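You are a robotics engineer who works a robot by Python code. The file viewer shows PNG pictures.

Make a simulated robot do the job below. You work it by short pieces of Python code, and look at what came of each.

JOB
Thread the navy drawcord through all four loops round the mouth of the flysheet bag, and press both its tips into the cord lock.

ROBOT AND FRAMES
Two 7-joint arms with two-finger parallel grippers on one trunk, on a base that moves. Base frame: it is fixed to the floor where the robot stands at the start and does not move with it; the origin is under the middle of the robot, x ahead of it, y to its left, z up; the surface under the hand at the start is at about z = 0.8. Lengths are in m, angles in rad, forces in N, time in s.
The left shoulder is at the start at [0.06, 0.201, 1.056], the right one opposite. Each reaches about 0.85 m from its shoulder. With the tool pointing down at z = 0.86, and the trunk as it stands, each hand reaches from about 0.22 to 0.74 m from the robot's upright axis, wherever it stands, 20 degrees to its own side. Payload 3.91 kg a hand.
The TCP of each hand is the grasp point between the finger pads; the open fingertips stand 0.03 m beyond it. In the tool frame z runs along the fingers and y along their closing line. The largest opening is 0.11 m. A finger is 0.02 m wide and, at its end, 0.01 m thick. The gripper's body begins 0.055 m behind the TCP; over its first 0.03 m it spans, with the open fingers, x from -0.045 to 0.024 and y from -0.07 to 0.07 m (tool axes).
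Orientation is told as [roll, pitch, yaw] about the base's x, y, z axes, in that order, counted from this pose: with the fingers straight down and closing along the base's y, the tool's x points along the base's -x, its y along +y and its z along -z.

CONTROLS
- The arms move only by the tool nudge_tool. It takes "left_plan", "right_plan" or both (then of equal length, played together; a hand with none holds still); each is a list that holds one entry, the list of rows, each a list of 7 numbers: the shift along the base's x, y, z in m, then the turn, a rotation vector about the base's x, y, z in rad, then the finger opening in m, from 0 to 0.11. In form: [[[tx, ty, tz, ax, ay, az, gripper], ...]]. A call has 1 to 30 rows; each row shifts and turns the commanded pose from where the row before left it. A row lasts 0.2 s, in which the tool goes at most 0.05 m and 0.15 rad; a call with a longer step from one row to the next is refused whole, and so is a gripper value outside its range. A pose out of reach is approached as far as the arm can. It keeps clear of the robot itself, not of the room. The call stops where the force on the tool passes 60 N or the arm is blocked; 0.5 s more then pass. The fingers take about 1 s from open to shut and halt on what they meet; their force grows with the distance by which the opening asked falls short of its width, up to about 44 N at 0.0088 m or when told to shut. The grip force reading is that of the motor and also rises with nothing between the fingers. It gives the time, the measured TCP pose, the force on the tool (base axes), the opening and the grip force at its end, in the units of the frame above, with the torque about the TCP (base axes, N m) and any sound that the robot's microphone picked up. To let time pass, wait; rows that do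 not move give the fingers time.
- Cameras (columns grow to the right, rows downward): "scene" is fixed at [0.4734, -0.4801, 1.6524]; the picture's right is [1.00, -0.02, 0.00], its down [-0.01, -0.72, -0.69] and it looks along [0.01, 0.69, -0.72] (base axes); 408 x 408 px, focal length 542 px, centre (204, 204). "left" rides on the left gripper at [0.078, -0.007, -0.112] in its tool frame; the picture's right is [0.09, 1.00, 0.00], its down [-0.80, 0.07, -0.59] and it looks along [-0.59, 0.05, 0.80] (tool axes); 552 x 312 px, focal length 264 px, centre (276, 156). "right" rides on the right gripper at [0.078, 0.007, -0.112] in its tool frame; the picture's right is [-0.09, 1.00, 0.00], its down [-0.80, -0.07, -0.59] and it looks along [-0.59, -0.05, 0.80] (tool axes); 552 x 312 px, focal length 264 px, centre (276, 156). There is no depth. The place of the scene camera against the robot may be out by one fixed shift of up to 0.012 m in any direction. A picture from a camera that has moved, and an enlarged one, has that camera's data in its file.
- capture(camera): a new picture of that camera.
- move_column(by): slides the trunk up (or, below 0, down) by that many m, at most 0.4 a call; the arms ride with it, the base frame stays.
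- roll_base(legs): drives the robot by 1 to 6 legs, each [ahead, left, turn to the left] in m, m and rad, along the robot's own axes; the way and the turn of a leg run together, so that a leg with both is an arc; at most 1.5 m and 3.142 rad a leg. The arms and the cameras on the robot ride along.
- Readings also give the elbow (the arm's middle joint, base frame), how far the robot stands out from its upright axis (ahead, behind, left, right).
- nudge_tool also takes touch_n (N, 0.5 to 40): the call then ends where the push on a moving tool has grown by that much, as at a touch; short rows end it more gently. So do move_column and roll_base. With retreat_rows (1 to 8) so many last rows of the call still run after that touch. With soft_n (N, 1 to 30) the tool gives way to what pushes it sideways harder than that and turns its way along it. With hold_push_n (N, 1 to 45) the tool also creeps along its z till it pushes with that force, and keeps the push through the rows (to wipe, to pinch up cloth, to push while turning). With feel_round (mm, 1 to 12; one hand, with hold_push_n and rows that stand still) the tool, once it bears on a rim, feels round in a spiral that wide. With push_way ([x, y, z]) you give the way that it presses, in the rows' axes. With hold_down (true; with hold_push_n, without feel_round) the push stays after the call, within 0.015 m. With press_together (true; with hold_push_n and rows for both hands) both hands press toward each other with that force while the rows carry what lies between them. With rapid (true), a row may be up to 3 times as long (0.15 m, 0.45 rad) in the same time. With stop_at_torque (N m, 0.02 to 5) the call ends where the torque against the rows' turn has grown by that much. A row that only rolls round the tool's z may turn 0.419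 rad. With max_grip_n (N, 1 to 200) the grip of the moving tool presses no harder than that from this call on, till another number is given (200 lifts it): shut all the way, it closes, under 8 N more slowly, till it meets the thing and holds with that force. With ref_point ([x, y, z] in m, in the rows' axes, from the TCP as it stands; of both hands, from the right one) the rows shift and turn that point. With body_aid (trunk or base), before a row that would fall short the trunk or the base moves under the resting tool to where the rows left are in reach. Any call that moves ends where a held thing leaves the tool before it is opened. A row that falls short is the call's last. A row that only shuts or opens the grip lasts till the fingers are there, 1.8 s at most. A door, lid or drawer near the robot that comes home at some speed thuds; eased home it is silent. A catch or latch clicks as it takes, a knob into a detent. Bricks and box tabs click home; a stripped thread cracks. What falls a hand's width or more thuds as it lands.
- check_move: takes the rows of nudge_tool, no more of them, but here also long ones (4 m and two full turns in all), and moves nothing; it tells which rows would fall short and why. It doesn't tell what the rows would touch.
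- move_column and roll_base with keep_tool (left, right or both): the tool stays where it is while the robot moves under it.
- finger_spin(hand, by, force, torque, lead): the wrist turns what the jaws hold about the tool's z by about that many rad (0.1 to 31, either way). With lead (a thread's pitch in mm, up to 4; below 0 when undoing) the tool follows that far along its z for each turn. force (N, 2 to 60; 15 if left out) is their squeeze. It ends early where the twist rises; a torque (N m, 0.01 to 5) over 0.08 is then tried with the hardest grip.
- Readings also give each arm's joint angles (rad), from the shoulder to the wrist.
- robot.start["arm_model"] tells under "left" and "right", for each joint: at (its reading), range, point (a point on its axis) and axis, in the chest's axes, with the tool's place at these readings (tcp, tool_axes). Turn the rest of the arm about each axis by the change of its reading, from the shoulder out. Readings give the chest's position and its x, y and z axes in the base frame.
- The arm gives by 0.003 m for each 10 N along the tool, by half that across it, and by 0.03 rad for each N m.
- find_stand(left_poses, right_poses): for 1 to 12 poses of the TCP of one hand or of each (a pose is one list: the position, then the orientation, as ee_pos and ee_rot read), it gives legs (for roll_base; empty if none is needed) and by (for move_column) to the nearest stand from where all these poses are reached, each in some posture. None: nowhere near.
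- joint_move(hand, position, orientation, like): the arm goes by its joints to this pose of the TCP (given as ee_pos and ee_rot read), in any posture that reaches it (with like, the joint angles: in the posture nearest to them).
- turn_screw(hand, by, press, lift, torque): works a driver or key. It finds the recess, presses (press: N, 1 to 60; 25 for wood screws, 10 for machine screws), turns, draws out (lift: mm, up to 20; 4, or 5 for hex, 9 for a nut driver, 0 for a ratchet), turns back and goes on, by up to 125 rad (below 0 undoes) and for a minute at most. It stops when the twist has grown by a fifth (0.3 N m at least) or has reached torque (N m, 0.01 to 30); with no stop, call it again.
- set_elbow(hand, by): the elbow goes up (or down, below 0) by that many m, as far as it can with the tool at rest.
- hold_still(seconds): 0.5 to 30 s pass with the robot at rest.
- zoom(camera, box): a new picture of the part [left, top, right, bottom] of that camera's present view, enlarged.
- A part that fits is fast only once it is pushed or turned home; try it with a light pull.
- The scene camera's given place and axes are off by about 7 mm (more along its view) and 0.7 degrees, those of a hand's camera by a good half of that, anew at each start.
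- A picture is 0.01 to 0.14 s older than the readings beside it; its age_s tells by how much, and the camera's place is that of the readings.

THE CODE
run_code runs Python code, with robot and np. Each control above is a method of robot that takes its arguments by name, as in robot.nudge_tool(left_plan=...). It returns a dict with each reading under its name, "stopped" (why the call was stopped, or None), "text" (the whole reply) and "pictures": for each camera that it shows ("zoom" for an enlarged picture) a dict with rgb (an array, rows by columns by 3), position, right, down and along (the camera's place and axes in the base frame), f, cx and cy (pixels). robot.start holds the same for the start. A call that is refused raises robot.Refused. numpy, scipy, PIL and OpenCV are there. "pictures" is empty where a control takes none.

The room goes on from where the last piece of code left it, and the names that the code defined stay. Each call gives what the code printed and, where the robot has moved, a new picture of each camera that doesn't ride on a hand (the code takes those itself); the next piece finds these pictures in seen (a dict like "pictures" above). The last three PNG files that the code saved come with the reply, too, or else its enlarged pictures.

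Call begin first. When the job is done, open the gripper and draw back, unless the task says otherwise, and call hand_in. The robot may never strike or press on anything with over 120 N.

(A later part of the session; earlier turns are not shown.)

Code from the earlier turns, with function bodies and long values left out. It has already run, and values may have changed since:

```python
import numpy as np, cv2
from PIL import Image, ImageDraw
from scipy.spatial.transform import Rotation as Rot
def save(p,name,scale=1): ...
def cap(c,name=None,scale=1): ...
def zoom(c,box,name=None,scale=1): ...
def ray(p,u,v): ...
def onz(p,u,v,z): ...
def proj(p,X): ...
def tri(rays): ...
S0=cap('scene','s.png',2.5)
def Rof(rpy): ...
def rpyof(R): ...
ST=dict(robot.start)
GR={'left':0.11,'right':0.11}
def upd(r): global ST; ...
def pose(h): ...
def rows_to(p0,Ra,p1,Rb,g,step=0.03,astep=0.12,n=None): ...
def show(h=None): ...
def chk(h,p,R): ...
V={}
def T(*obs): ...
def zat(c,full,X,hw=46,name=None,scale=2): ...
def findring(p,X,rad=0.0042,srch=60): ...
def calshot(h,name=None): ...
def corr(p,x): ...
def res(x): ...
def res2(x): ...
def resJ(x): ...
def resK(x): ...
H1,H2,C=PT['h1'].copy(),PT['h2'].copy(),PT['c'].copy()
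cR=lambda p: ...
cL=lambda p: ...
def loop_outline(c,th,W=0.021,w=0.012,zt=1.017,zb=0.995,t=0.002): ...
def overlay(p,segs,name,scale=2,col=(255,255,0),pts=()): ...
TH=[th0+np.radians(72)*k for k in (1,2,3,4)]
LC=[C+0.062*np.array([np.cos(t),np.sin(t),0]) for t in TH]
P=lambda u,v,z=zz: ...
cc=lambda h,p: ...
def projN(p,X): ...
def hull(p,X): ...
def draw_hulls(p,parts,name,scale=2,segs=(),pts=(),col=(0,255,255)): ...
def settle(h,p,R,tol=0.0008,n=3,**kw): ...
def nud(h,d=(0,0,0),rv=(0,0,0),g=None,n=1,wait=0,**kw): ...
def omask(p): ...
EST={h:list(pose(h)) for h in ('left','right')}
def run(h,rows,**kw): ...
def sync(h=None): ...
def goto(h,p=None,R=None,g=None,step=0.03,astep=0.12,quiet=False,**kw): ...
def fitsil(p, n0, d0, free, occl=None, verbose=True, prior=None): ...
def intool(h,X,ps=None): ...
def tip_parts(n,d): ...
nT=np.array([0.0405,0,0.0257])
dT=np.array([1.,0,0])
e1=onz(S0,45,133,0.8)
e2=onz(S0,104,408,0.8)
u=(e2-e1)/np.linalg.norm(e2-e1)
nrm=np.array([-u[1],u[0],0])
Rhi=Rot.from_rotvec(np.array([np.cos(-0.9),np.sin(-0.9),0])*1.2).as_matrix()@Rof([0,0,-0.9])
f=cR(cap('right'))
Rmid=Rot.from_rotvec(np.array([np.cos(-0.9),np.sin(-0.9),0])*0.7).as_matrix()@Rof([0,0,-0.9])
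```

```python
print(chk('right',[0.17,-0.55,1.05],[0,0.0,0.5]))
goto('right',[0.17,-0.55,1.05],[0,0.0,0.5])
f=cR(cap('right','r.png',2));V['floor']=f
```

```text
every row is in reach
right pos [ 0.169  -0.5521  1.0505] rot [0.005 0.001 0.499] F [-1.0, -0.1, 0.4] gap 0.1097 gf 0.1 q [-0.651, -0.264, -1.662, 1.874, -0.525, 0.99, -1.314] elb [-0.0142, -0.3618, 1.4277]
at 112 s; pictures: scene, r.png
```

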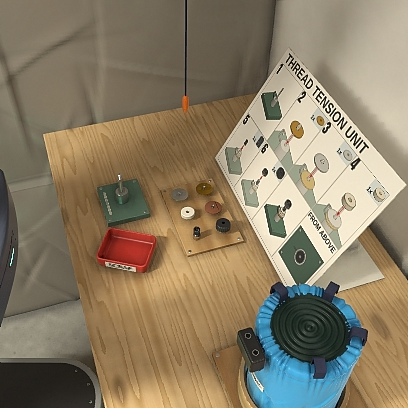

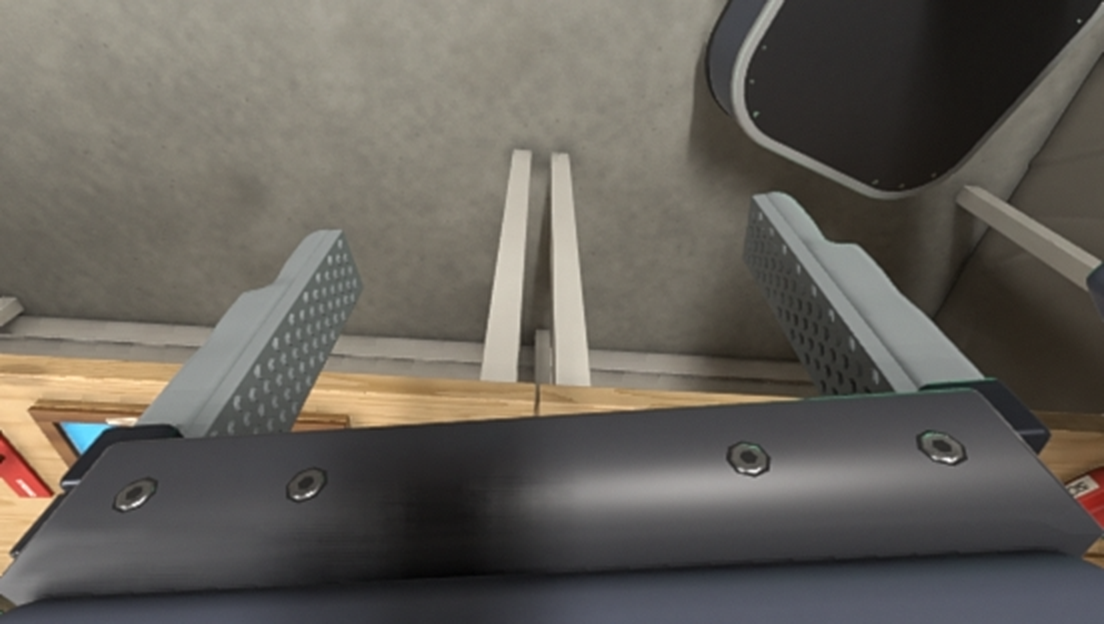

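```python
f=V['floor']
for n,uv in dict(legR=(521,151),legL=(560,154),legfar=(962,195)).items():
    X=onz(f,uv[0]/2,uv[1]/2,0.0);print(n,X,X@nrm)
X=onz(f,537/2,385/2,0.8);print('seam',X,X@nrm)
for z in (0.2,0.25,0.3):
    print(z,[onz(f,u/2,v/2,z)[:2].round(3) for u,v in [(732,100),(745,135),(880,196),(930,188),(1100,10)]])
print([onz(S0,u,v,0.25)[:2].round(3) for u,v in [(0,358),(60,358),(92,378),(100,408)]])
```

```text
legR [ 0.4947 -0.4792  0.    ] 0.32706761555792857
legL [ 0.4666 -0.3976  0.    ] 0.32497986891087166
legfar [0.1837 0.4999 0.    ] 0.3259428235808499
seam [ 0.4184 -0.4551  0.8   ] 0.2616474136233083
0.2 [array([ 0.199, -0.195]), array([ 0.24 , -0.139]), array([0.234, 0.169]), array([0.184, 0.245]), array([-0.145,  0.259])]
0.25 [array([ 0.194, -0.215]), array([ 0.233, -0.162]), array([0.227, 0.13 ]), array([0.179, 0.202]), array([-0.132,  0.215])]
0.3 [array([ 0.189, -0.235]), array([ 0.226, -0.185]), array([0.22 , 0.091]), array([0.175, 0.158]), array([-0.119,  0.171])]
[array([-0.086,  0.27 ]), array([0.083, 0.267]), array([0.18 , 0.205]), array([0.212, 0.121])]
at 112 s; pictures: none, as the robot has not moved
```

```python
goto('right',[0.28,-0.36,1.28],[0,0,0])
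r=upd(robot.roll_base(legs=[[0.0,-0.30,0.0]]));print(r['stopped'],r['robot x, y, heading'])
upd(robot.hold_still(seconds=2))
cap('scene','s.png',2)
r=upd(robot.roll_base(legs=[[0.0,0.0,0.307]]));print(r['stopped'],r['robot x, y, heading'])
sync();show()
```

```text
right pos [ 0.2807 -0.358   1.2806] rot [0.    0.003 0.004] F [-0.7, -0.7, 0.4] gap 0.1097 gf 0.0 q [-0.152, -0.265, -0.199, 1.663, -0.407, 1.714, -0.108] elb [-0.0245, -0.3251, 1.4461]
None [-0.0015, -0.3051, 0.003]
None [0.0016, -0.3032, 0.303]
left pos [0.2683 0.2711 1.6189] rot [ 1.196  0.    -0.594] F [0.0, 0.3, -0.7] gap 0.0113 gf 19.2 q [0.459, 0.084, 0.846, 0.66, -1.173, 1.356, -1.222] elb [-0.0183, 0.0333, 1.4521]
right pos [ 0.3745 -0.5616  1.2795] rot [-0.001  0.005  0.311] F [-0.1, -0.2, -1.0] gap 0.1097 gf 0.0 q [-0.152, -0.265, -0.199, 1.663, -0.408, 1.716, -0.108] elb [0.0726, -0.6244, 1.4409]
at 122 s; pictures: scene, s.png
```

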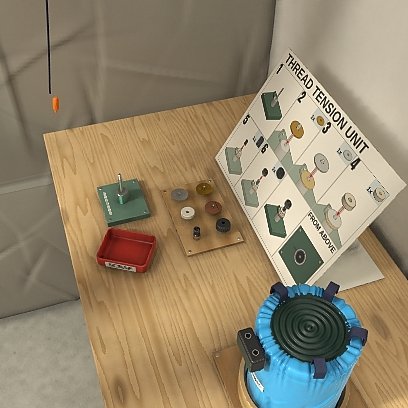

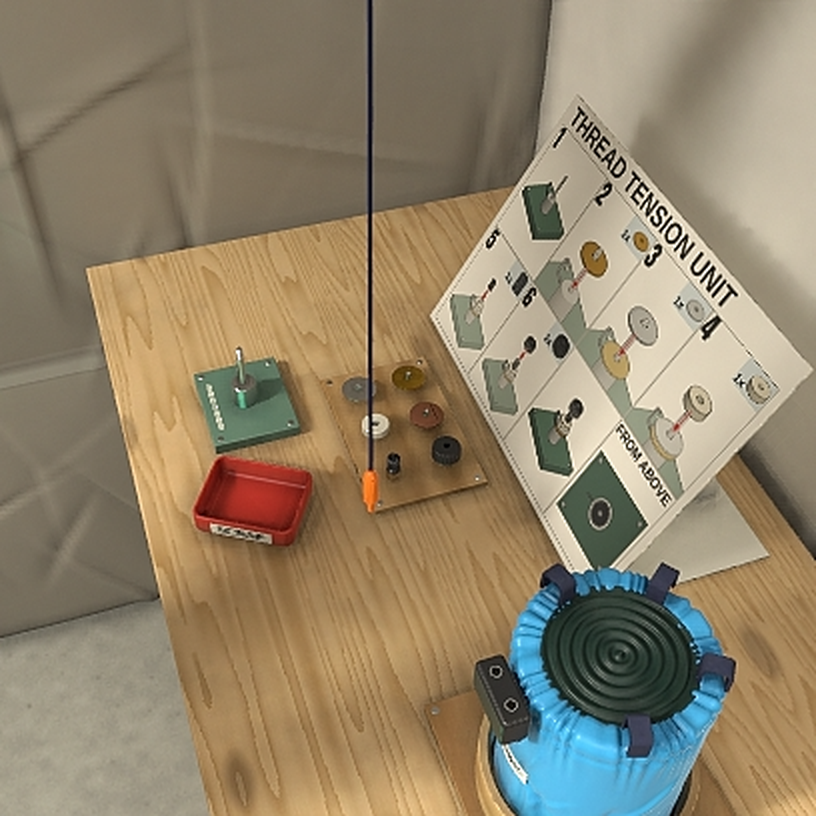

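```python
def tipB_px():
    p=cap('scene');im=p['rgb'].astype(float);r,g,b=im[...,0],im[...,1],im[...,2]
    m=(r>170)&(g<0.62*r)&(g>0.3*r)&(b<0.3*r)
    n,lab,st,cen=cv2.connectedComponentsWithStats(m.astype(np.uint8))
    if n<2: return None
    i=1+st[1:,4].argmax();return cen[i].round(1),st[i,4]
for k in range(3):
    upd(robot.hold_still(seconds=6))
    o=[]
    for i in range(4):
        upd(robot.hold_still(seconds=0.5));o.append(tipB_px())
    print(ST['time_s'],o)
```

```text
133.7 [(array([ 89.4, 148.8]), np.int32(58)), (array([ 90.8, 150. ]), np.int32(54)), (array([ 91.5, 150.6]), np.int32(57)), (array([ 92.2, 151.5]), np.int32(58))]
141.7 [(array([ 96.2, 155.7]), np.int32(60)), (array([ 96.2, 155.6]), np.int32(61)), (array([ 96.3, 155.8]), np.int32(57)), (array([ 96.4, 155.9]), np.int32(56))]
149.8 [(array([ 97.9, 157.5]), np.int32(52)), (array([ 98.1, 157.5]), np.int32(57)), (array([ 98.2, 157.7]), np.int32(60)), (array([ 98.1, 157.3]), np.int32(55))]
at 150 s; pictures: scene
```

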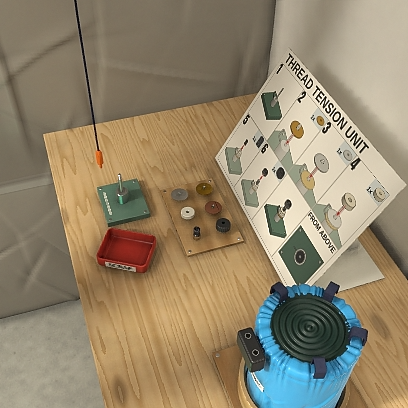

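```python
r=upd(robot.roll_base(legs=[[0.108,-0.033,0.0]],touch_n=10));print(r['text'])
sync()
```

```text
time_s: 152.7
left_ee_pos: [0.381, 0.272, 1.6196]
left_ee_rot: [1.197, 0.001, -0.593]
left_wrist_force: [0.0, -0.5, -0.3]
left_moment: [0.03, 0.01, -0.02]
left_finger_gap: 0.0113
left_grasp_force: 19.1
left_joint angles: [0.459, 0.084, 0.846, 0.66, -1.173, 1.356, -1.22]
left_elbow: [0.0942, 0.0323, 1.4531]
right_ee_pos: [0.4869, -0.5612, 1.2801]
right_ee_rot: [-0.001, 0.003, 0.31]
right_wrist_force: [-1.1, 1.1, 0.8]
right_moment: [0.0, 0.02, 0.03]
right_finger_gap: 0.1097
right_grasp_force: 0.0
right_joint angles: [-0.152, -0.265, -0.199, 1.663, -0.408, 1.716, -0.108]
right_elbow: [0.1871, -0.6218, 1.4418]
trunk travel left (down, up): [-0.584, 0.006]
robot x, y, heading: [0.1112, -0.3064, 0.304]
stands out: [0.463, 0.287, 0.497, 0.428]
chest position: [0.1124, -0.3039, 1.1407]
chest axes: [[0.9531, 0.3026, -0.0004], [-0.3026, 0.9531, -0.0001], [0.0003, 0.0002, 1.0]]
at 153 s; pictures: scene
```

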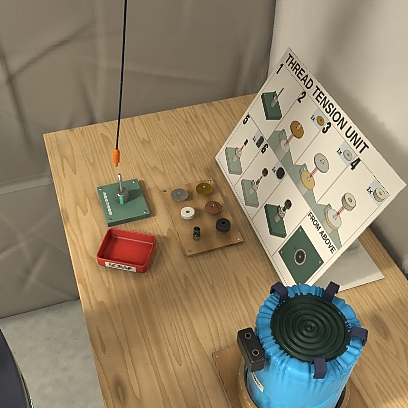

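```python
def holes(h):
    f=cc(h,cap(h));z=cc(h,zat(h,f,(H1+H2)/2,70))
    o=[]
    for X in (H1,H2):
        uv,s=findring(z,X,srch=40);o.append(onz(z,*uv,X[2])-X)
    print('hole offsets mm',(np.array(o)*1000).round(1)[:,:2].tolist());return z,np.mean(o,0)
goto('right',[0.55,-0.16,1.14],[0,0,0.3]);holes('right')
goto('right',[0.56,-0.16,1.10],[0,0,1.0]);holes('right')
goto('right',[0.55,-0.12,1.10],[0,0,-0.4]);holes('right')
def er(t): return np.array([np.cos(t),np.sin(t),0])
def et(t): return np.array([-np.sin(t),np.cos(t),0])
def at(X,z): return np.array([X[0],X[1],z])
GR['right']=0.0
for nm,X,yaw in [('centre',C,0.0),('rim-53',C+0.062*er(np.radians(-53)),np.radians(37)),('rim-120',C+0.062*er(np.radians(-120)),np.radians(-30))]:
    goto('right',at(X,1.07),[0,0,yaw],quiet=True)
    goto('right',at(X,1.04),quiet=True)
    r=nud('right',(0,0,-0.018),n=18,touch_n=1.5);print(nm,r['right_ee_pos'],r['right_wrist_force'],r['right_finger_gap'])
    goto('right',at(X,1.07),quiet=True)
```

```text
right pos [ 0.5498 -0.1619  1.1398] rot [-0.001 -0.002  0.301] F [0.2, -0.5, 0.1] gap 0.1097 gf 0.1 q [-0.506, 0.642, 0.119, 1.428, -0.374, 1.3, 0.757] elb [0.3995, -0.4234, 1.4299]
hole offsets mm [[-0.6, -1.0], [-0.6, -1.0]]
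right pos [ 0.5608 -0.1592  1.101 ] rot [0.002 0.005 0.999] F [0.3, 0.4, 0.4] gap 0.1097 gf 0.1 q [-0.386, 0.714, 0.244, 1.452, -0.475, 1.237, 0.11] elb [0.4283, -0.4243, 1.4082]
hole offsets mm [[-0.5, 0.6], [-0.5, 0.7]]
right pos [ 0.5475 -0.1194  1.1005] rot [-0.003 -0.003 -0.398] F [0.6, 0.6, 0.3] gap 0.1097 gf 0.1 q [-0.653, 0.782, -0.07, 1.358, -0.257, 1.216, 1.419] elb [0.3937, -0.3708, 1.4159]
hole offsets mm [[-0.0, -0.8], [0.2, -0.8]]
STOPPED stopped in row 15 (right hand): the force on the tool changed by as much as was asked; the commanded pose now lies on the row's line, as far along as the tool got
centre [0.6321, -0.1074, 1.0286] [0.0, -0.5, 0.1] 0.0002
STOPPED stopped in row 14 (right hand): the force on the tool changed by as much as was asked; the commanded pose now lies on the row's line, as far along as the tool got
rim-53 [0.669, -0.155, 1.0282] [0.5, -1.6, 0.0] 0.0002
STOPPED stopped in row 14 (right hand): the force on the tool changed by as much as was asked; the commanded pose now lies on the row's line, as far along as the tool got
rim-120 [0.6017, -0.161, 1.0276] [0.5, -0.6, 0.7] 0.0002
at 185 s; pictures: scene, 225_zoom.png, 228_zoom.png, 231_zoom.png
```

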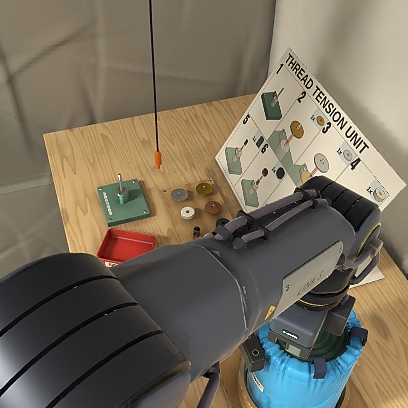

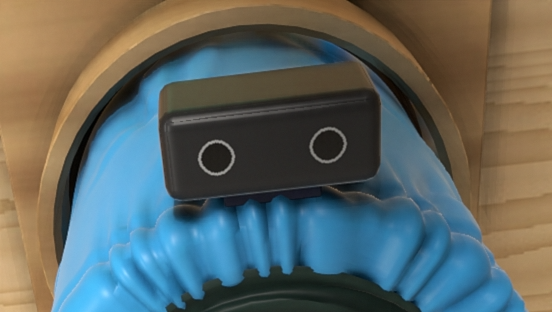

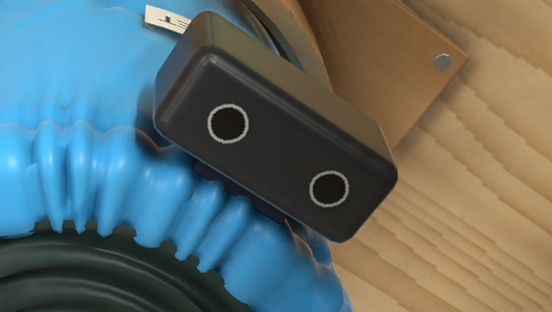

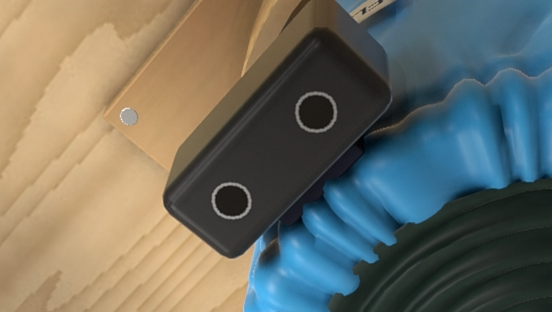

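```python
goto('right',[0.58,-0.20,1.14],[0,0,0.3],g=0.04,quiet=True)
goto('right',[0.50,-0.52,1.16],[0,0,0.3])
def path_rows(h,wps,step=0.015,astep=0.12):
    p,R=EST[h];rows=[]
    for q,Rq in wps:
        Rq=np.array(Rq);Rq=Rof(Rq) if Rq.shape==(3,) else Rq
        rows+=rows_to(p,R,q,Rq,GR[h],step,astep);p,R=np.array(q),Rq
    return rows
def chkp(h,wps): return robot.check_move(**{h+'_plan':[path_rows(h,wps,0.15,0.4)]})['text']
W1=[([0.49,0.03,1.62],[1.2,0,-1.2])]
W2=[([0.49,0.03,1.50],[0.9,0,-1.3]),([0.44,-0.05,1.40],[0.5,0,-1.6]),([0.44,-0.15,1.30],[0.2,0,-2.2]),([0.49,-0.23,1.2],[0,0,-2.8]),([0.54,-0.22,1.12],[0,0,-3.1])]
print(chkp('left',W1+W2))
run('left',path_rows('left',W1,step=0.01));upd(robot.hold_still(seconds=8));show('left')
```

```text
right pos [ 0.5004 -0.5172  1.1615] rot [-0.002  0.001  0.294] F [0.1, 0.4, 0.3] gap 0.0401 gf 0.0 q [-0.122, -0.166, -0.227, 1.991, -0.403, 1.297, 0.017] elb [0.2144, -0.6135, 1.4511]
every row is in reach
left pos [0.4894 0.0298 1.6186] rot [ 1.2    0.    -1.204] F [0.3, 0.1, 0.7] gap 0.0113 gf 18.8 q [0.058, 0.171, 1.096, 0.85, -1.216, 1.421, -1.122] elb [0.1289, 0.0374, 1.4516]
at 204 s; pictures: scene
```

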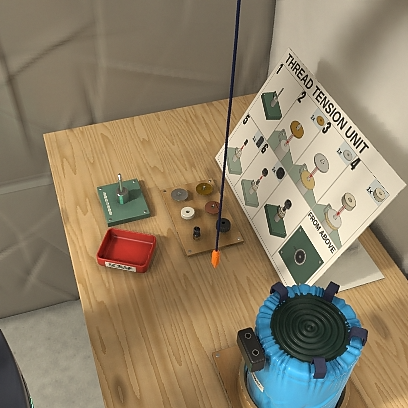

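```python
run('left',path_rows('left',W2[:1],step=0.008));upd(robot.hold_still(seconds=3))
cap('scene','s1.png',2)
run('left',path_rows('left',W2[1:3],step=0.006));upd(robot.hold_still(seconds=1));show('left')
```

```text
left pos [ 0.4396 -0.1506  1.3006] rot [ 0.204  0.001 -2.196] F [0.6, 0.6, -0.3] gap 0.0113 gf 19.4 q [0.182, 0.283, 1.131, 1.536, -0.463, 1.566, -1.56] elb [0.1557, 0.0555, 1.4404]
at 224 s; pictures: scene, s1.png
```

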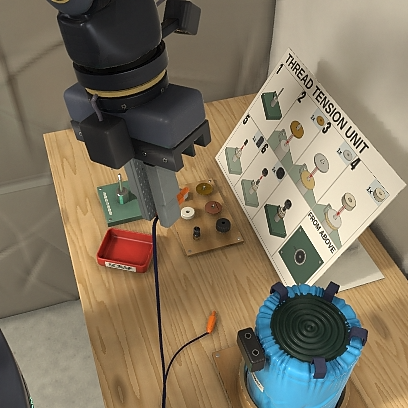

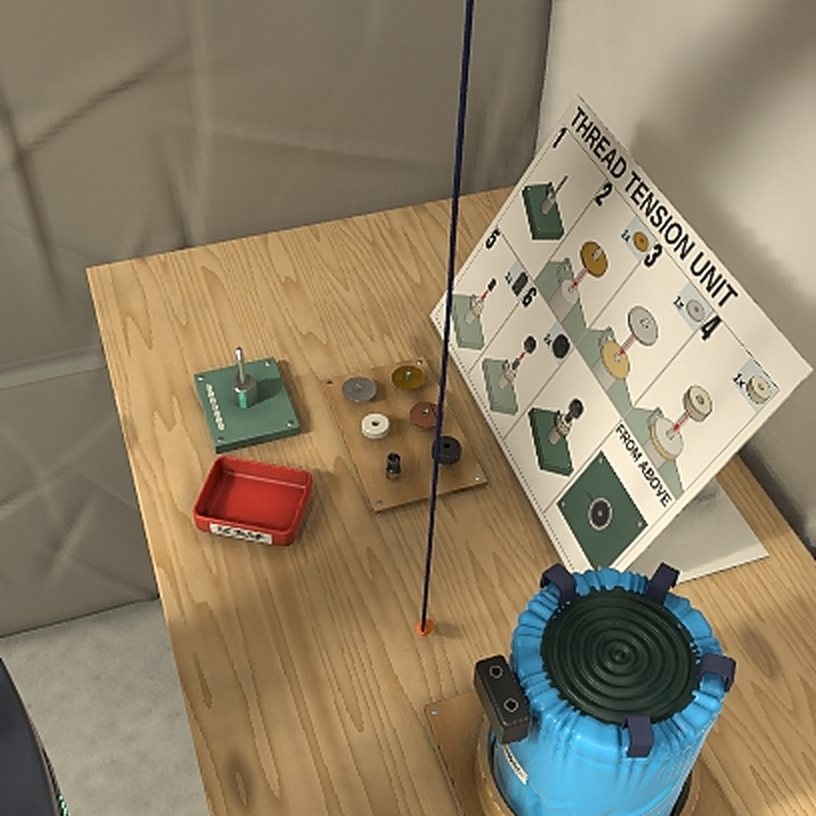

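```python
run('left',path_rows('left',W2[3:],step=0.008));show('left')
def Rnose(phi,pitch=0.0): return Rof([0,pitch,phi+np.pi])
def tcp_for(nose_w,R,nT): return np.array(nose_w)-R@nT
k=0;R1=Rnose(TH[0]+np.pi/2)
goto('left',tcp_for(at(LC[0]-et(TH[0])*0.016,1.035),R1,nT),R1,step=0.008)
OB=([0.60,-0.31,1.04],[0,-0.8,1.45])
print(chkp('right',[([0.58,-0.40,1.12],[0,-0.4,1.0]),OB]))
run('right',path_rows('right',[([0.58,-0.40,1.12],[0,-0.4,1.0]),OB],step=0.03));show('right')
def flip(name):
    Image.open(name).rotate(180).save(name)
f=cR(cap('right','r.png',2));flip('r.png')
g=cL(cap('left','l.png',2))
```

```text
left pos [ 0.5386 -0.2211  1.117 ] rot [-0.004  0.001 -3.099] F [-0.1, 0.4, -0.1] gap 0.0113 gf 19.0 q [-0.098, 0.927, 0.993, 1.468, -0.932, 1.518, -2.168] elb [0.3518, 0.028, 1.3389]
left pos [ 0.5768 -0.17    1.06  ] rot [-0.002  0.    -3.125] F [-0.2, -0.1, -0.2] gap 0.0113 gf 19.2 q [0.007, 1.007, 0.923, 1.44, -1.016, 1.433, -2.316] elb [0.3598, 0.0529, 1.3107]
every row is in reach
right pos [ 0.6014 -0.3097  1.0388] rot [ 0.005 -0.794  1.449] F [-0.1, 0.5, 0.6] gap 0.0401 gf 0.1 q [0.229, 0.438, 0.054, 1.984, 0.757, 0.616, -1.991] elb [0.4026, -0.5633, 1.4153]
at 236 s; pictures: scene, r.png, l.png
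```

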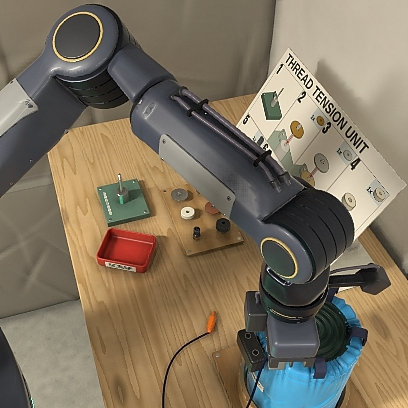

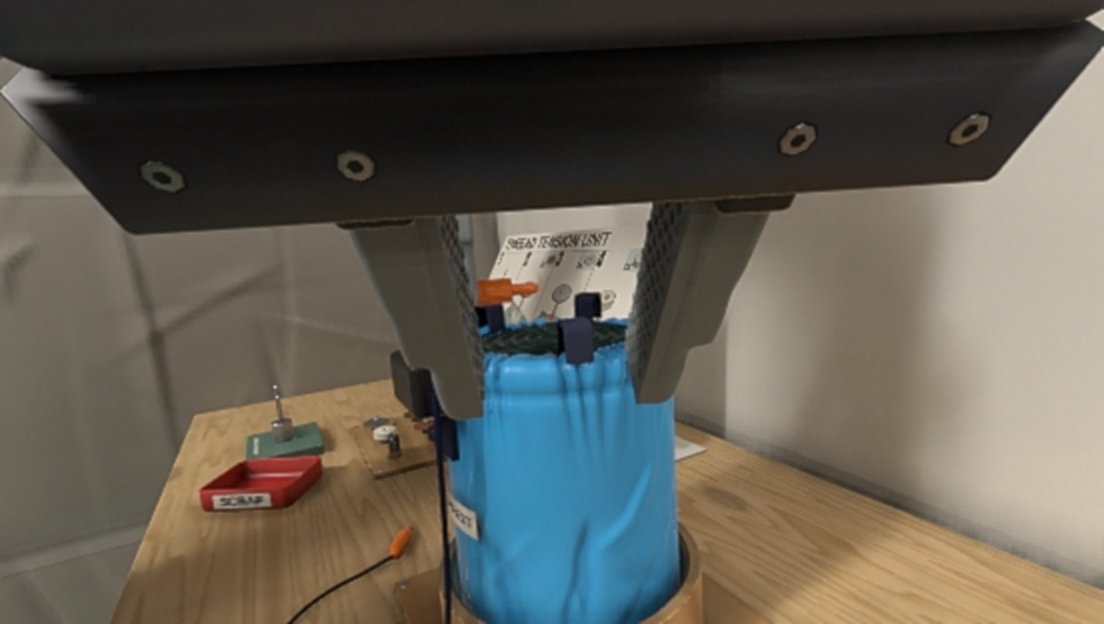

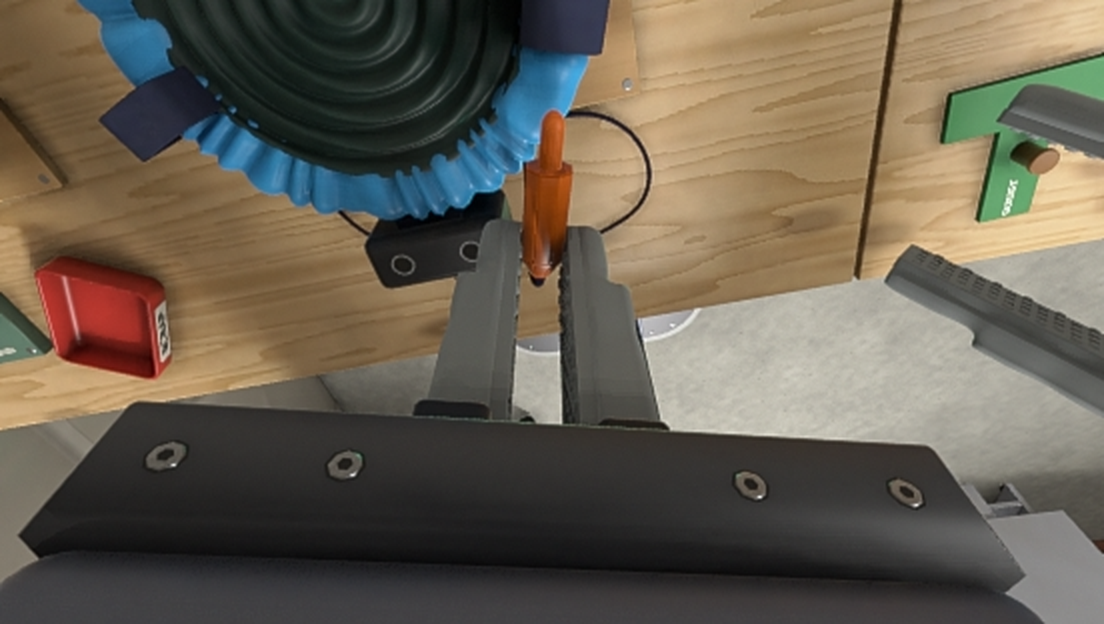

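```python
goto('right',[0.59,-0.37,1.04],g=0.07,quiet=True)
zt=EST['right'][1][:,2]
nud('right',(0,0,0),zt*np.pi,n=12);show('right')
RH=Rof([0,1.45,-1.57])
print(chk('right',[0.566,-0.225,0.977],RH))
goto('left',EST['left'][0]+[0,-0.03,0],step=0.008)
goto('right',[0.566,-0.29,0.985],RH)
f=cR(cap('right','r.png',2))
```

```text
right pos [ 0.5886 -0.3693  1.0402] rot [-0.006  0.795 -1.689] F [0.1, -0.4, 0.7] gap 0.0699 gf 0.0 q [-0.056, 0.396, -0.487, 2.025, 0.934, 0.859, 0.883] elb [0.3852, -0.5344, 1.4344]
every row is in reach
left pos [ 0.5772 -0.2008  1.0607] rot [-0.002  0.    -3.126] F [-0.1, -0.6, 0.2] gap 0.0113 gf 18.7 q [-0.066, 1.035, 0.911, 1.412, -1.012, 1.436, -2.269] elb [0.3715, 0.0346, 1.3075]
right pos [ 0.5655 -0.2912  0.9853] rot [-0.007  1.452 -1.579] F [0.4, 0.1, 0.0] gap 0.0699 gf 0.1 q [0.307, 0.88, -0.183, 1.981, 1.405, 1.295, 0.169] elb [0.5085, -0.5449, 1.3171]
at 244 s; pictures: scene, r.png
```

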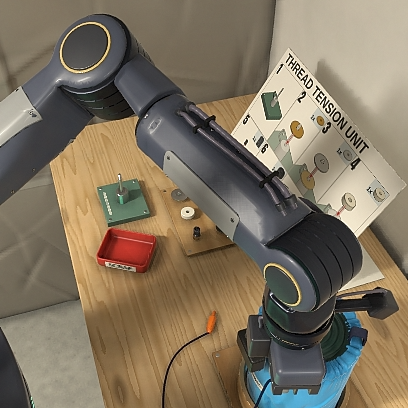

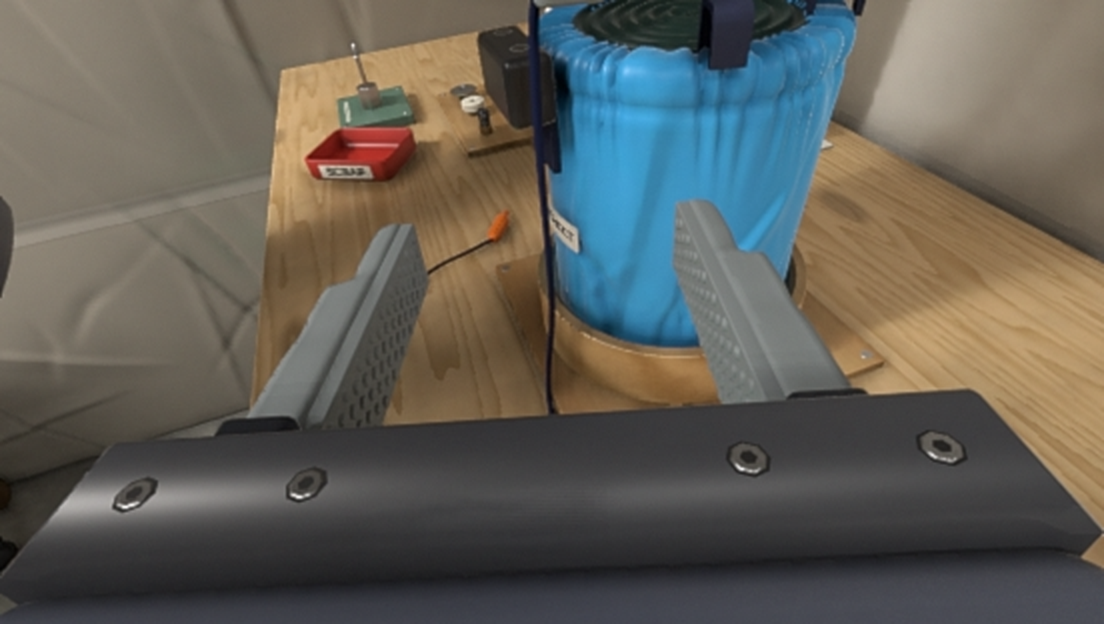

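```python
goto('right',[0.566,-0.219,0.978],RH,g=0.04,step=0.015)
f=cR(cap('right','r.png',2))
nud('right',g=0.0,wait=6,max_grip_n=10);show('right')
f=cR(cap('right','r1.png',2))
```

```text
right pos [ 0.5653 -0.2191  0.9781] rot [-0.021  1.45  -1.592] F [-0.7, -0.4, -0.3] gap 0.0401 gf 0.0 q [0.202, 0.965, -0.08, 1.955, 1.567, 1.175, 0.131] elb [0.526, -0.5082, 1.3006]
right pos [ 0.5651 -0.2192  0.978 ] rot [ 0.012  1.454 -1.558] F [-0.5, 0.3, -0.4] gap 0.0026 gf 13.3 q [0.206, 0.967, -0.079, 1.955, 1.569, 1.175, 0.126] elb [0.5287, -0.5094, 1.3005]
at 249 s; pictures: scene, r.png, r1.png
```

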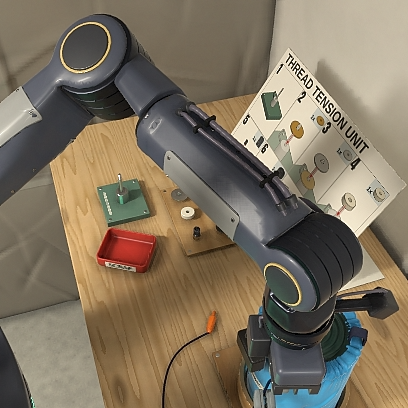

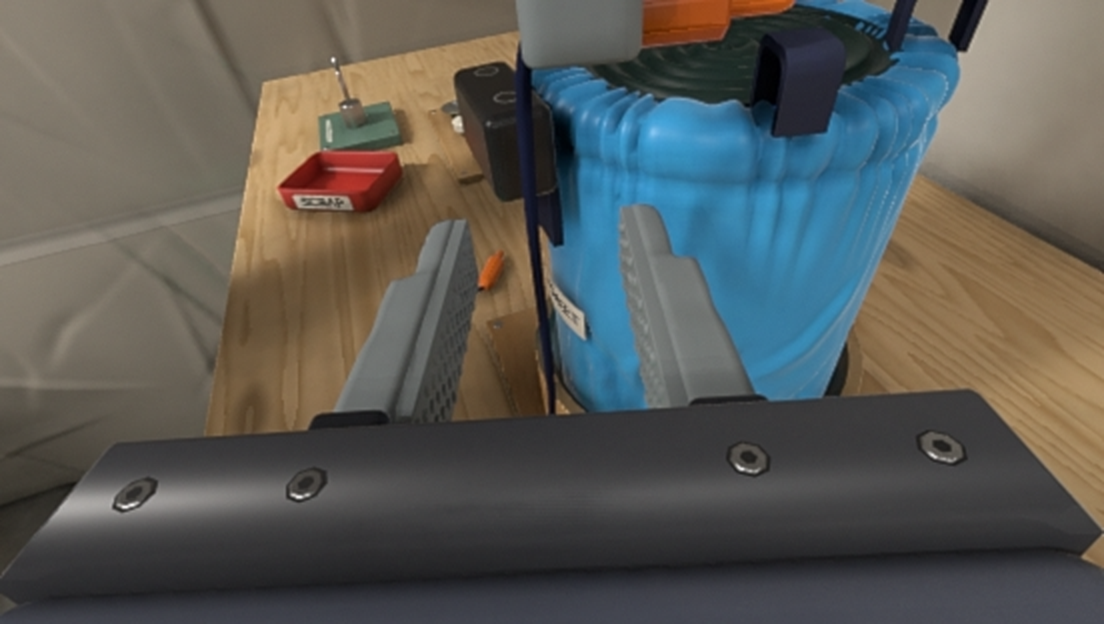

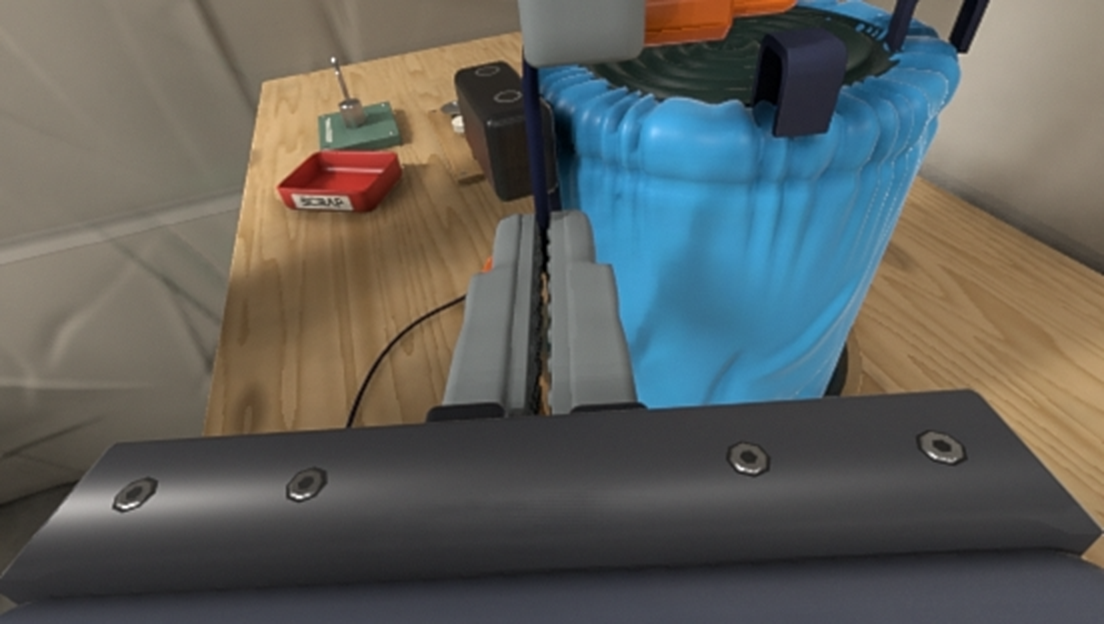

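```python
def blend(h,ch,r):
    p,R=EST[h];p=p.copy();L=0
    for w in ch:
        p=p+np.array(w[:3]);R=Rot.from_rotvec(w[3:6]).as_matrix()@R;L+=np.linalg.norm(w[:3])+0.1*np.linalg.norm(w[3:6])
    pm,Rm=pose(h);e=pm-p;er_=Rot.from_matrix(Rm@R.T).as_rotvec()
    k=0.0 if L==0 else (0.2 if L<0.03 else 0.4)
    if r['stopped'] or np.linalg.norm(e)>0.004 or np.linalg.norm(er_)>0.025:
        k=1;print('  (estimate reset',h,(e*1000).round(1),')')
    EST[h]=[p+k*e,Rot.from_rotvec(k*er_).as_matrix()@R]
def goto2(pl,Rl,pr,Rr,n,**kw):
    a=rows_to(*EST['left'],pl,EST['left'][1] if Rl is None else Rl,GR['left'],n=n);b=rows_to(*EST['right'],pr,EST['right'][1] if Rr is None else Rr,GR['right'],n=n)
    r=upd(robot.nudge_tool(left_plan=[a],right_plan=[b],**kw));blend('left',a,r);blend('right',b,r)
    if r['stopped']: print('STOPPED',r['stopped'])
    show();return r
def measure_held(h,n0=None,d0=None,name='o1.png',free=None,segs=()):
    z=cc(h,zoom(h,[166,20,386,144]));p0,Ra=pose(h)
    n,d=fitsil(z,p0+Ra@(nT if n0 is None else n0),Ra@(dT if d0 is None else d0),free or [('t',Ra[:,0]),('t',Ra[:,1]),('r',Ra[:,2])])
    draw_hulls(z,tip_parts(n,d),name,segs=segs);return intool(h,n),d@Ra,z
segs=sum([loop_outline(c,t,W=0.022,t=0.0025,zb=0.998) for c,t in zip(LC,TH)],[])
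nT=np.array([0.0417,0,0.0257])
goto2(tcp_for(at(LC[0]-et(TH[0])*0.010,1.015),R1,nT),R1,[0.572,-0.215,0.972],RH,6)
goto('left',tcp_for(at(LC[0]-et(TH[0])*0.009,1.0065),R1,nT),R1,step=0.002,touch_n=3)
a,b,z=measure_held('left',segs=segs);print(a,b)
f=cR(cap('right'));zr=cR(zat('right',f,at(LC[0]-et(TH[0])*0.02,1.006),100))
p0,Ra=pose('left');draw_hulls(zr,tip_parts(p0+Ra@a,Ra@b),'o2.png',segs=segs);
```

```text
left pos [ 0.5818 -0.1681  1.0405] rot [-0.002  0.    -3.125] F [-0.5, 0.2, -0.3] gap 0.0113 gf 18.5 q [0.014, 1.042, 0.911, 1.443, -1.049, 1.405, -2.309] elb [0.3689, 0.0533, 1.3001]
right pos [ 0.571  -0.2156  0.9727] rot [ 0.013  1.454 -1.556] F [-0.1, 0.6, 0.2] gap 0.0026 gf 13.1 q [0.202, 0.99, -0.073, 1.923, 1.569, 1.173, 0.134] elb [0.5292, -0.5065, 1.2905]
left pos [ 0.5825 -0.1695  1.0317] rot [-0.002  0.    -3.125] F [-0.6, -0.1, 0.8] gap 0.0113 gf 18.8 q [0.014, 1.056, 0.901, 1.447, -1.058, 1.389, -2.304] elb [0.3706, 0.0535, 1.2937]
fit [ 0.19  0.9  -0.3 ] cost 0.267
[0.0419 0.0006 0.0257] [ 0.9999 -0.0122 -0.    ]
at 252 s; pictures: scene, o1.png, o2.png
```

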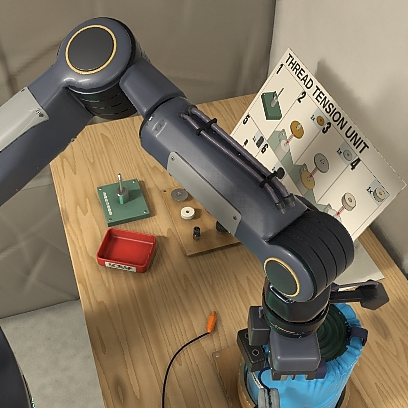

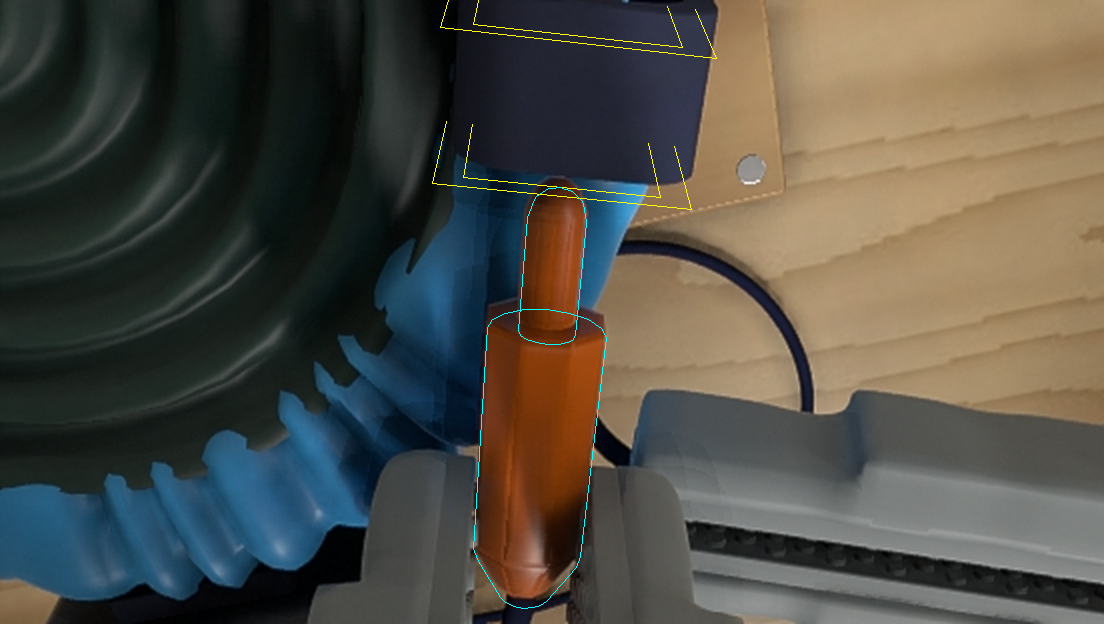

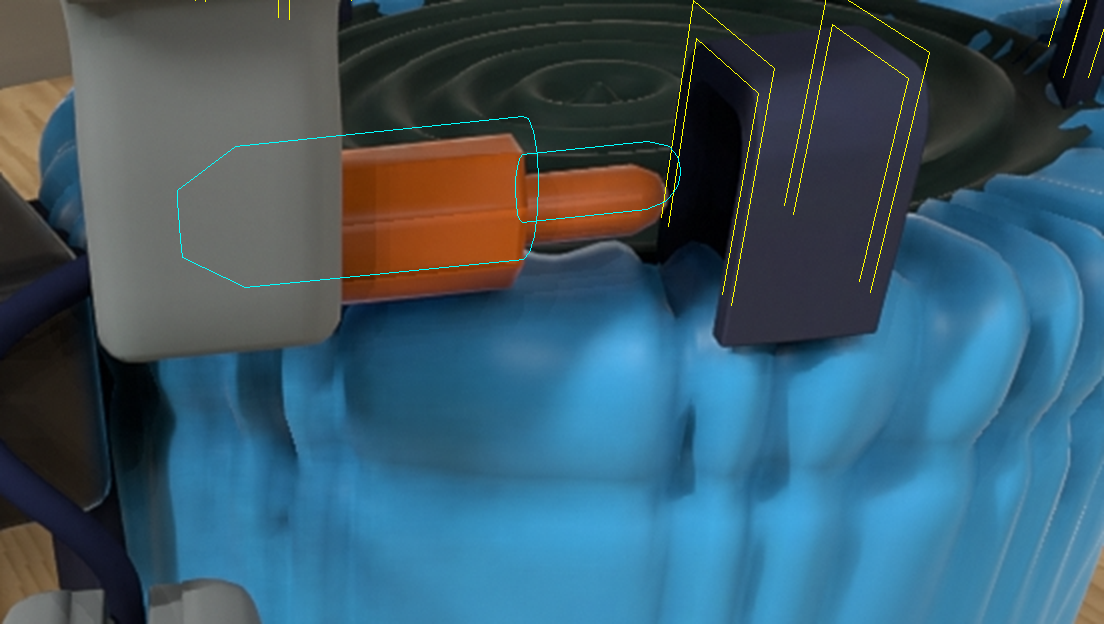

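```python
nud('left',er(TH[0])*0.001)
goto2(EST['left'][0]+et(TH[0])*0.020,None,[0.579,-0.213,0.973],RH,10,touch_n=2.5)
a,b,z=measure_held('left',segs=segs);print(a,b)
f=cR(cap('right'));zr=cR(zat('right',f,at(LC[0]-et(TH[0])*0.015,1.0),110,'z.png'))
```

```text
left pos [ 0.6037 -0.1708  1.0307] rot [-0.002  0.    -3.125] F [-0.8, 0.2, -0.8] gap 0.0113 gf 19.2 q [-0.017, 1.093, 0.885, 1.353, -1.061, 1.412, -2.351] elb [0.3778, 0.0445, 1.2859]
right pos [ 0.578  -0.2115  0.9733] rot [ 0.013  1.452 -1.558] F [-0.2, 0.1, 0.2] gap 0.0026 gf 13.8 q [0.197, 0.991, -0.072, 1.901, 1.567, 1.168, 0.157] elb [0.5297, -0.5037, 1.293]
fit [-0.89 -0.38 -0.42] cost 1.24
[ 0.0408 -0.0008  0.0257] [ 0.9999 -0.0167  0.    ]
at 255 s; pictures: scene, o1.png, z.png
```

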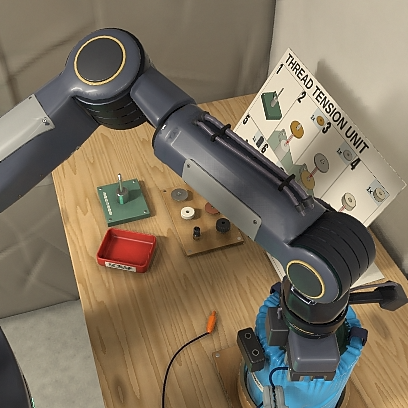

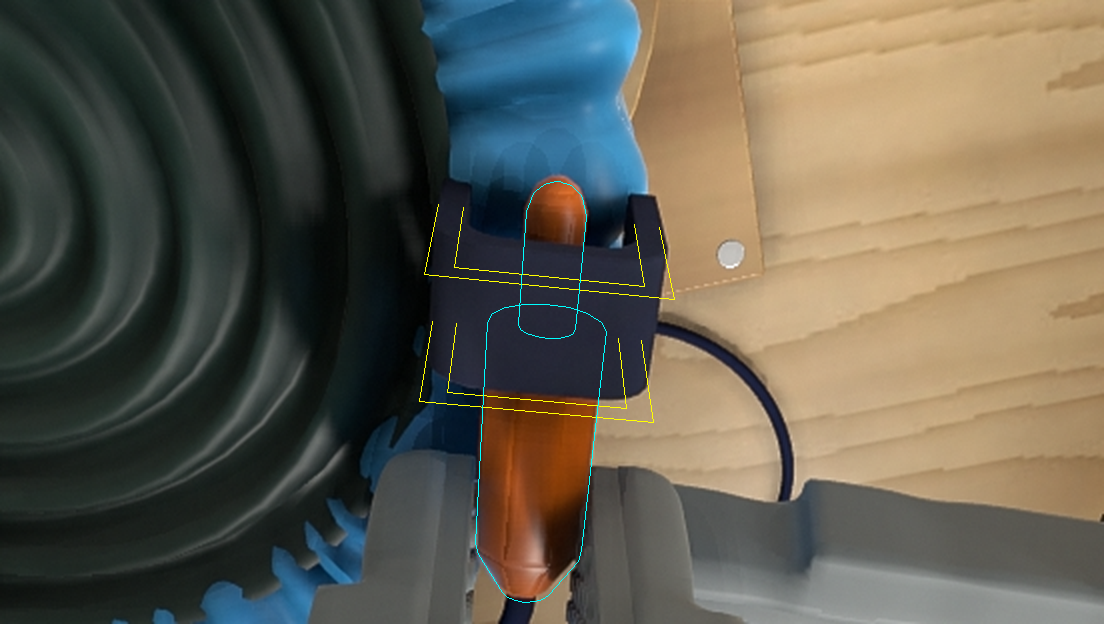

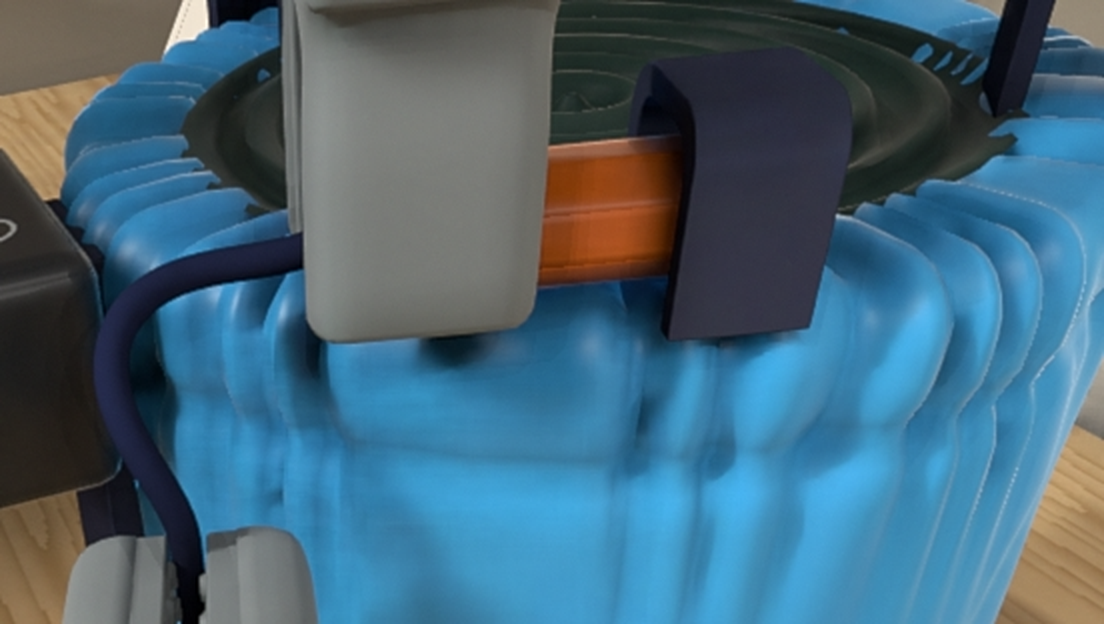

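```python
goto2(EST['left'][0]+et(TH[0])*0.013,None,[0.582,-0.212,0.974],RH,10,touch_n=2.5)
zl=cL(zoom('left',[166,20,386,144],'z1.png',2))
f=cR(cap('right'));zr=cR(zat('right',f,at(LC[0]-et(TH[0])*0.012,1.0),120,'z.png'))
```

```text
left pos [ 0.6144 -0.1716  1.0332] rot [-0.002  0.    -3.126] F [0.5, 0.6, -0.1] gap 0.0113 gf 18.7 q [-0.038, 1.115, 0.876, 1.288, -1.063, 1.428, -2.382] elb [0.3867, 0.0362, 1.2826]
right pos [ 0.5818 -0.2116  0.9749] rot [ 0.013  1.454 -1.558] F [-0.5, -0.2, -0.2] gap 0.0026 gf 13.3 q [0.195, 0.99, -0.072, 1.892, 1.564, 1.168, 0.169] elb [0.5291, -0.5039, 1.2931]
at 257 s; pictures: scene, z1.png, z.png
```

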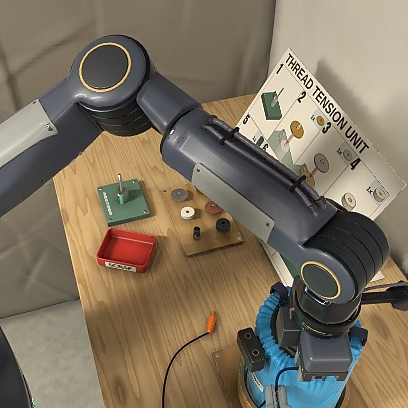

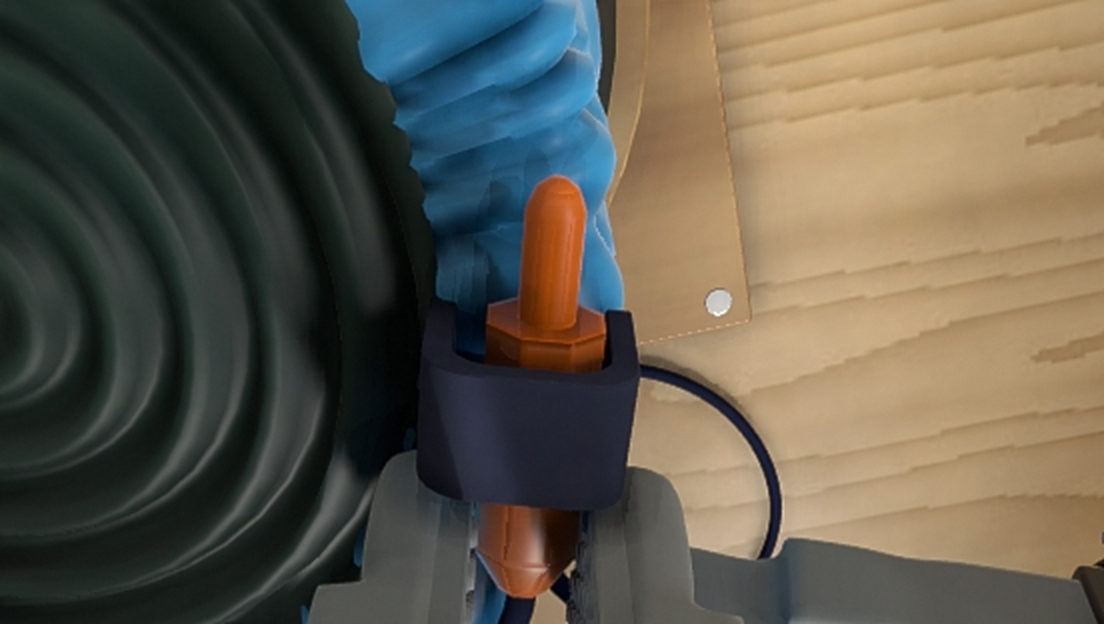

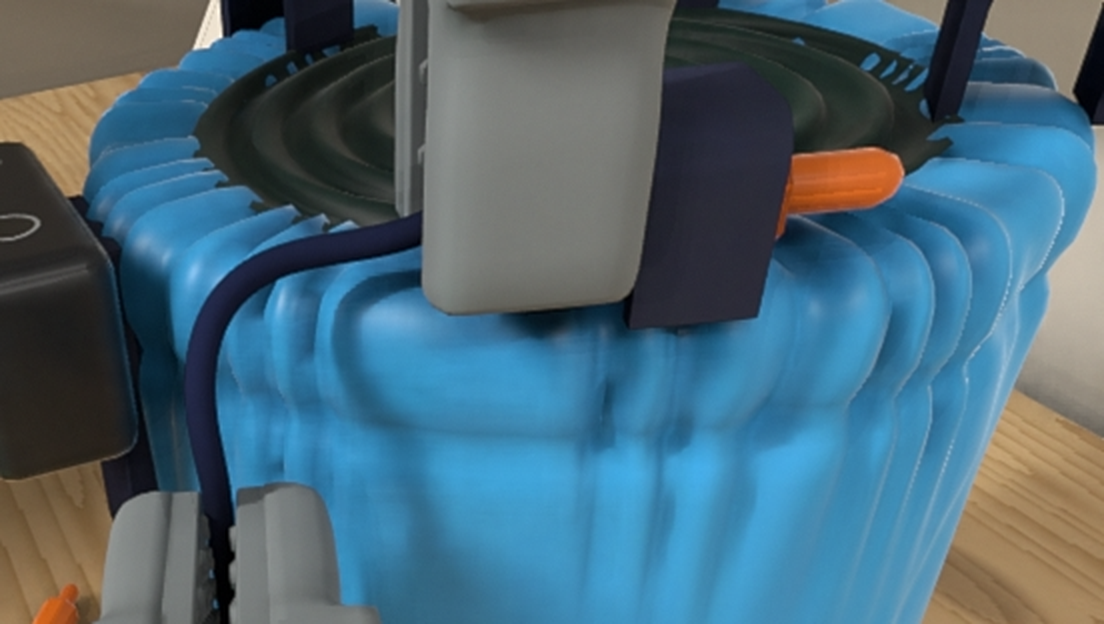

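```python
nud('left',-er(TH[0])*0.0008+np.array([0,0,-0.0018]),n=2,touch_n=2)
nud('left',et(TH[0])*0.002,n=3,touch_n=1.5);show('left')
nud('left',g=0.018,wait=4);upd(robot.hold_still(seconds=1.5));show('left')
zl=cL(zoom('left',[166,20,386,144],'z1.png',2))
f=cR(cap('right'));zr=cR(zat('right',f,at(LC[0]-et(TH[0])*0.012,1.0),120,'z.png'))
```

```text
STOPPED stopped in row 3 (left hand): the force on the tool changed by as much as was asked; the commanded pose now lies on the row's line, as far along as the tool got
left pos [ 0.618  -0.1703  1.0301] rot [-0.002  0.    -3.126] F [0.4, 0.9, 0.0] gap 0.0113 gf 18.5 q [-0.037, 1.119, 0.873, 1.285, -1.065, 1.426, -2.388] elb [0.3836, 0.039, 1.2831]
left pos [ 0.6182 -0.1704  1.0303] rot [-0.002  0.    -3.126] F [-0.8, 0.5, -0.6] gap 0.0184 gf 0.0 q [-0.037, 1.121, 0.873, 1.281, -1.065, 1.428, -2.388] elb [0.3836, 0.039, 1.2831]
at 262 s; pictures: scene, z1.png, z.png
```

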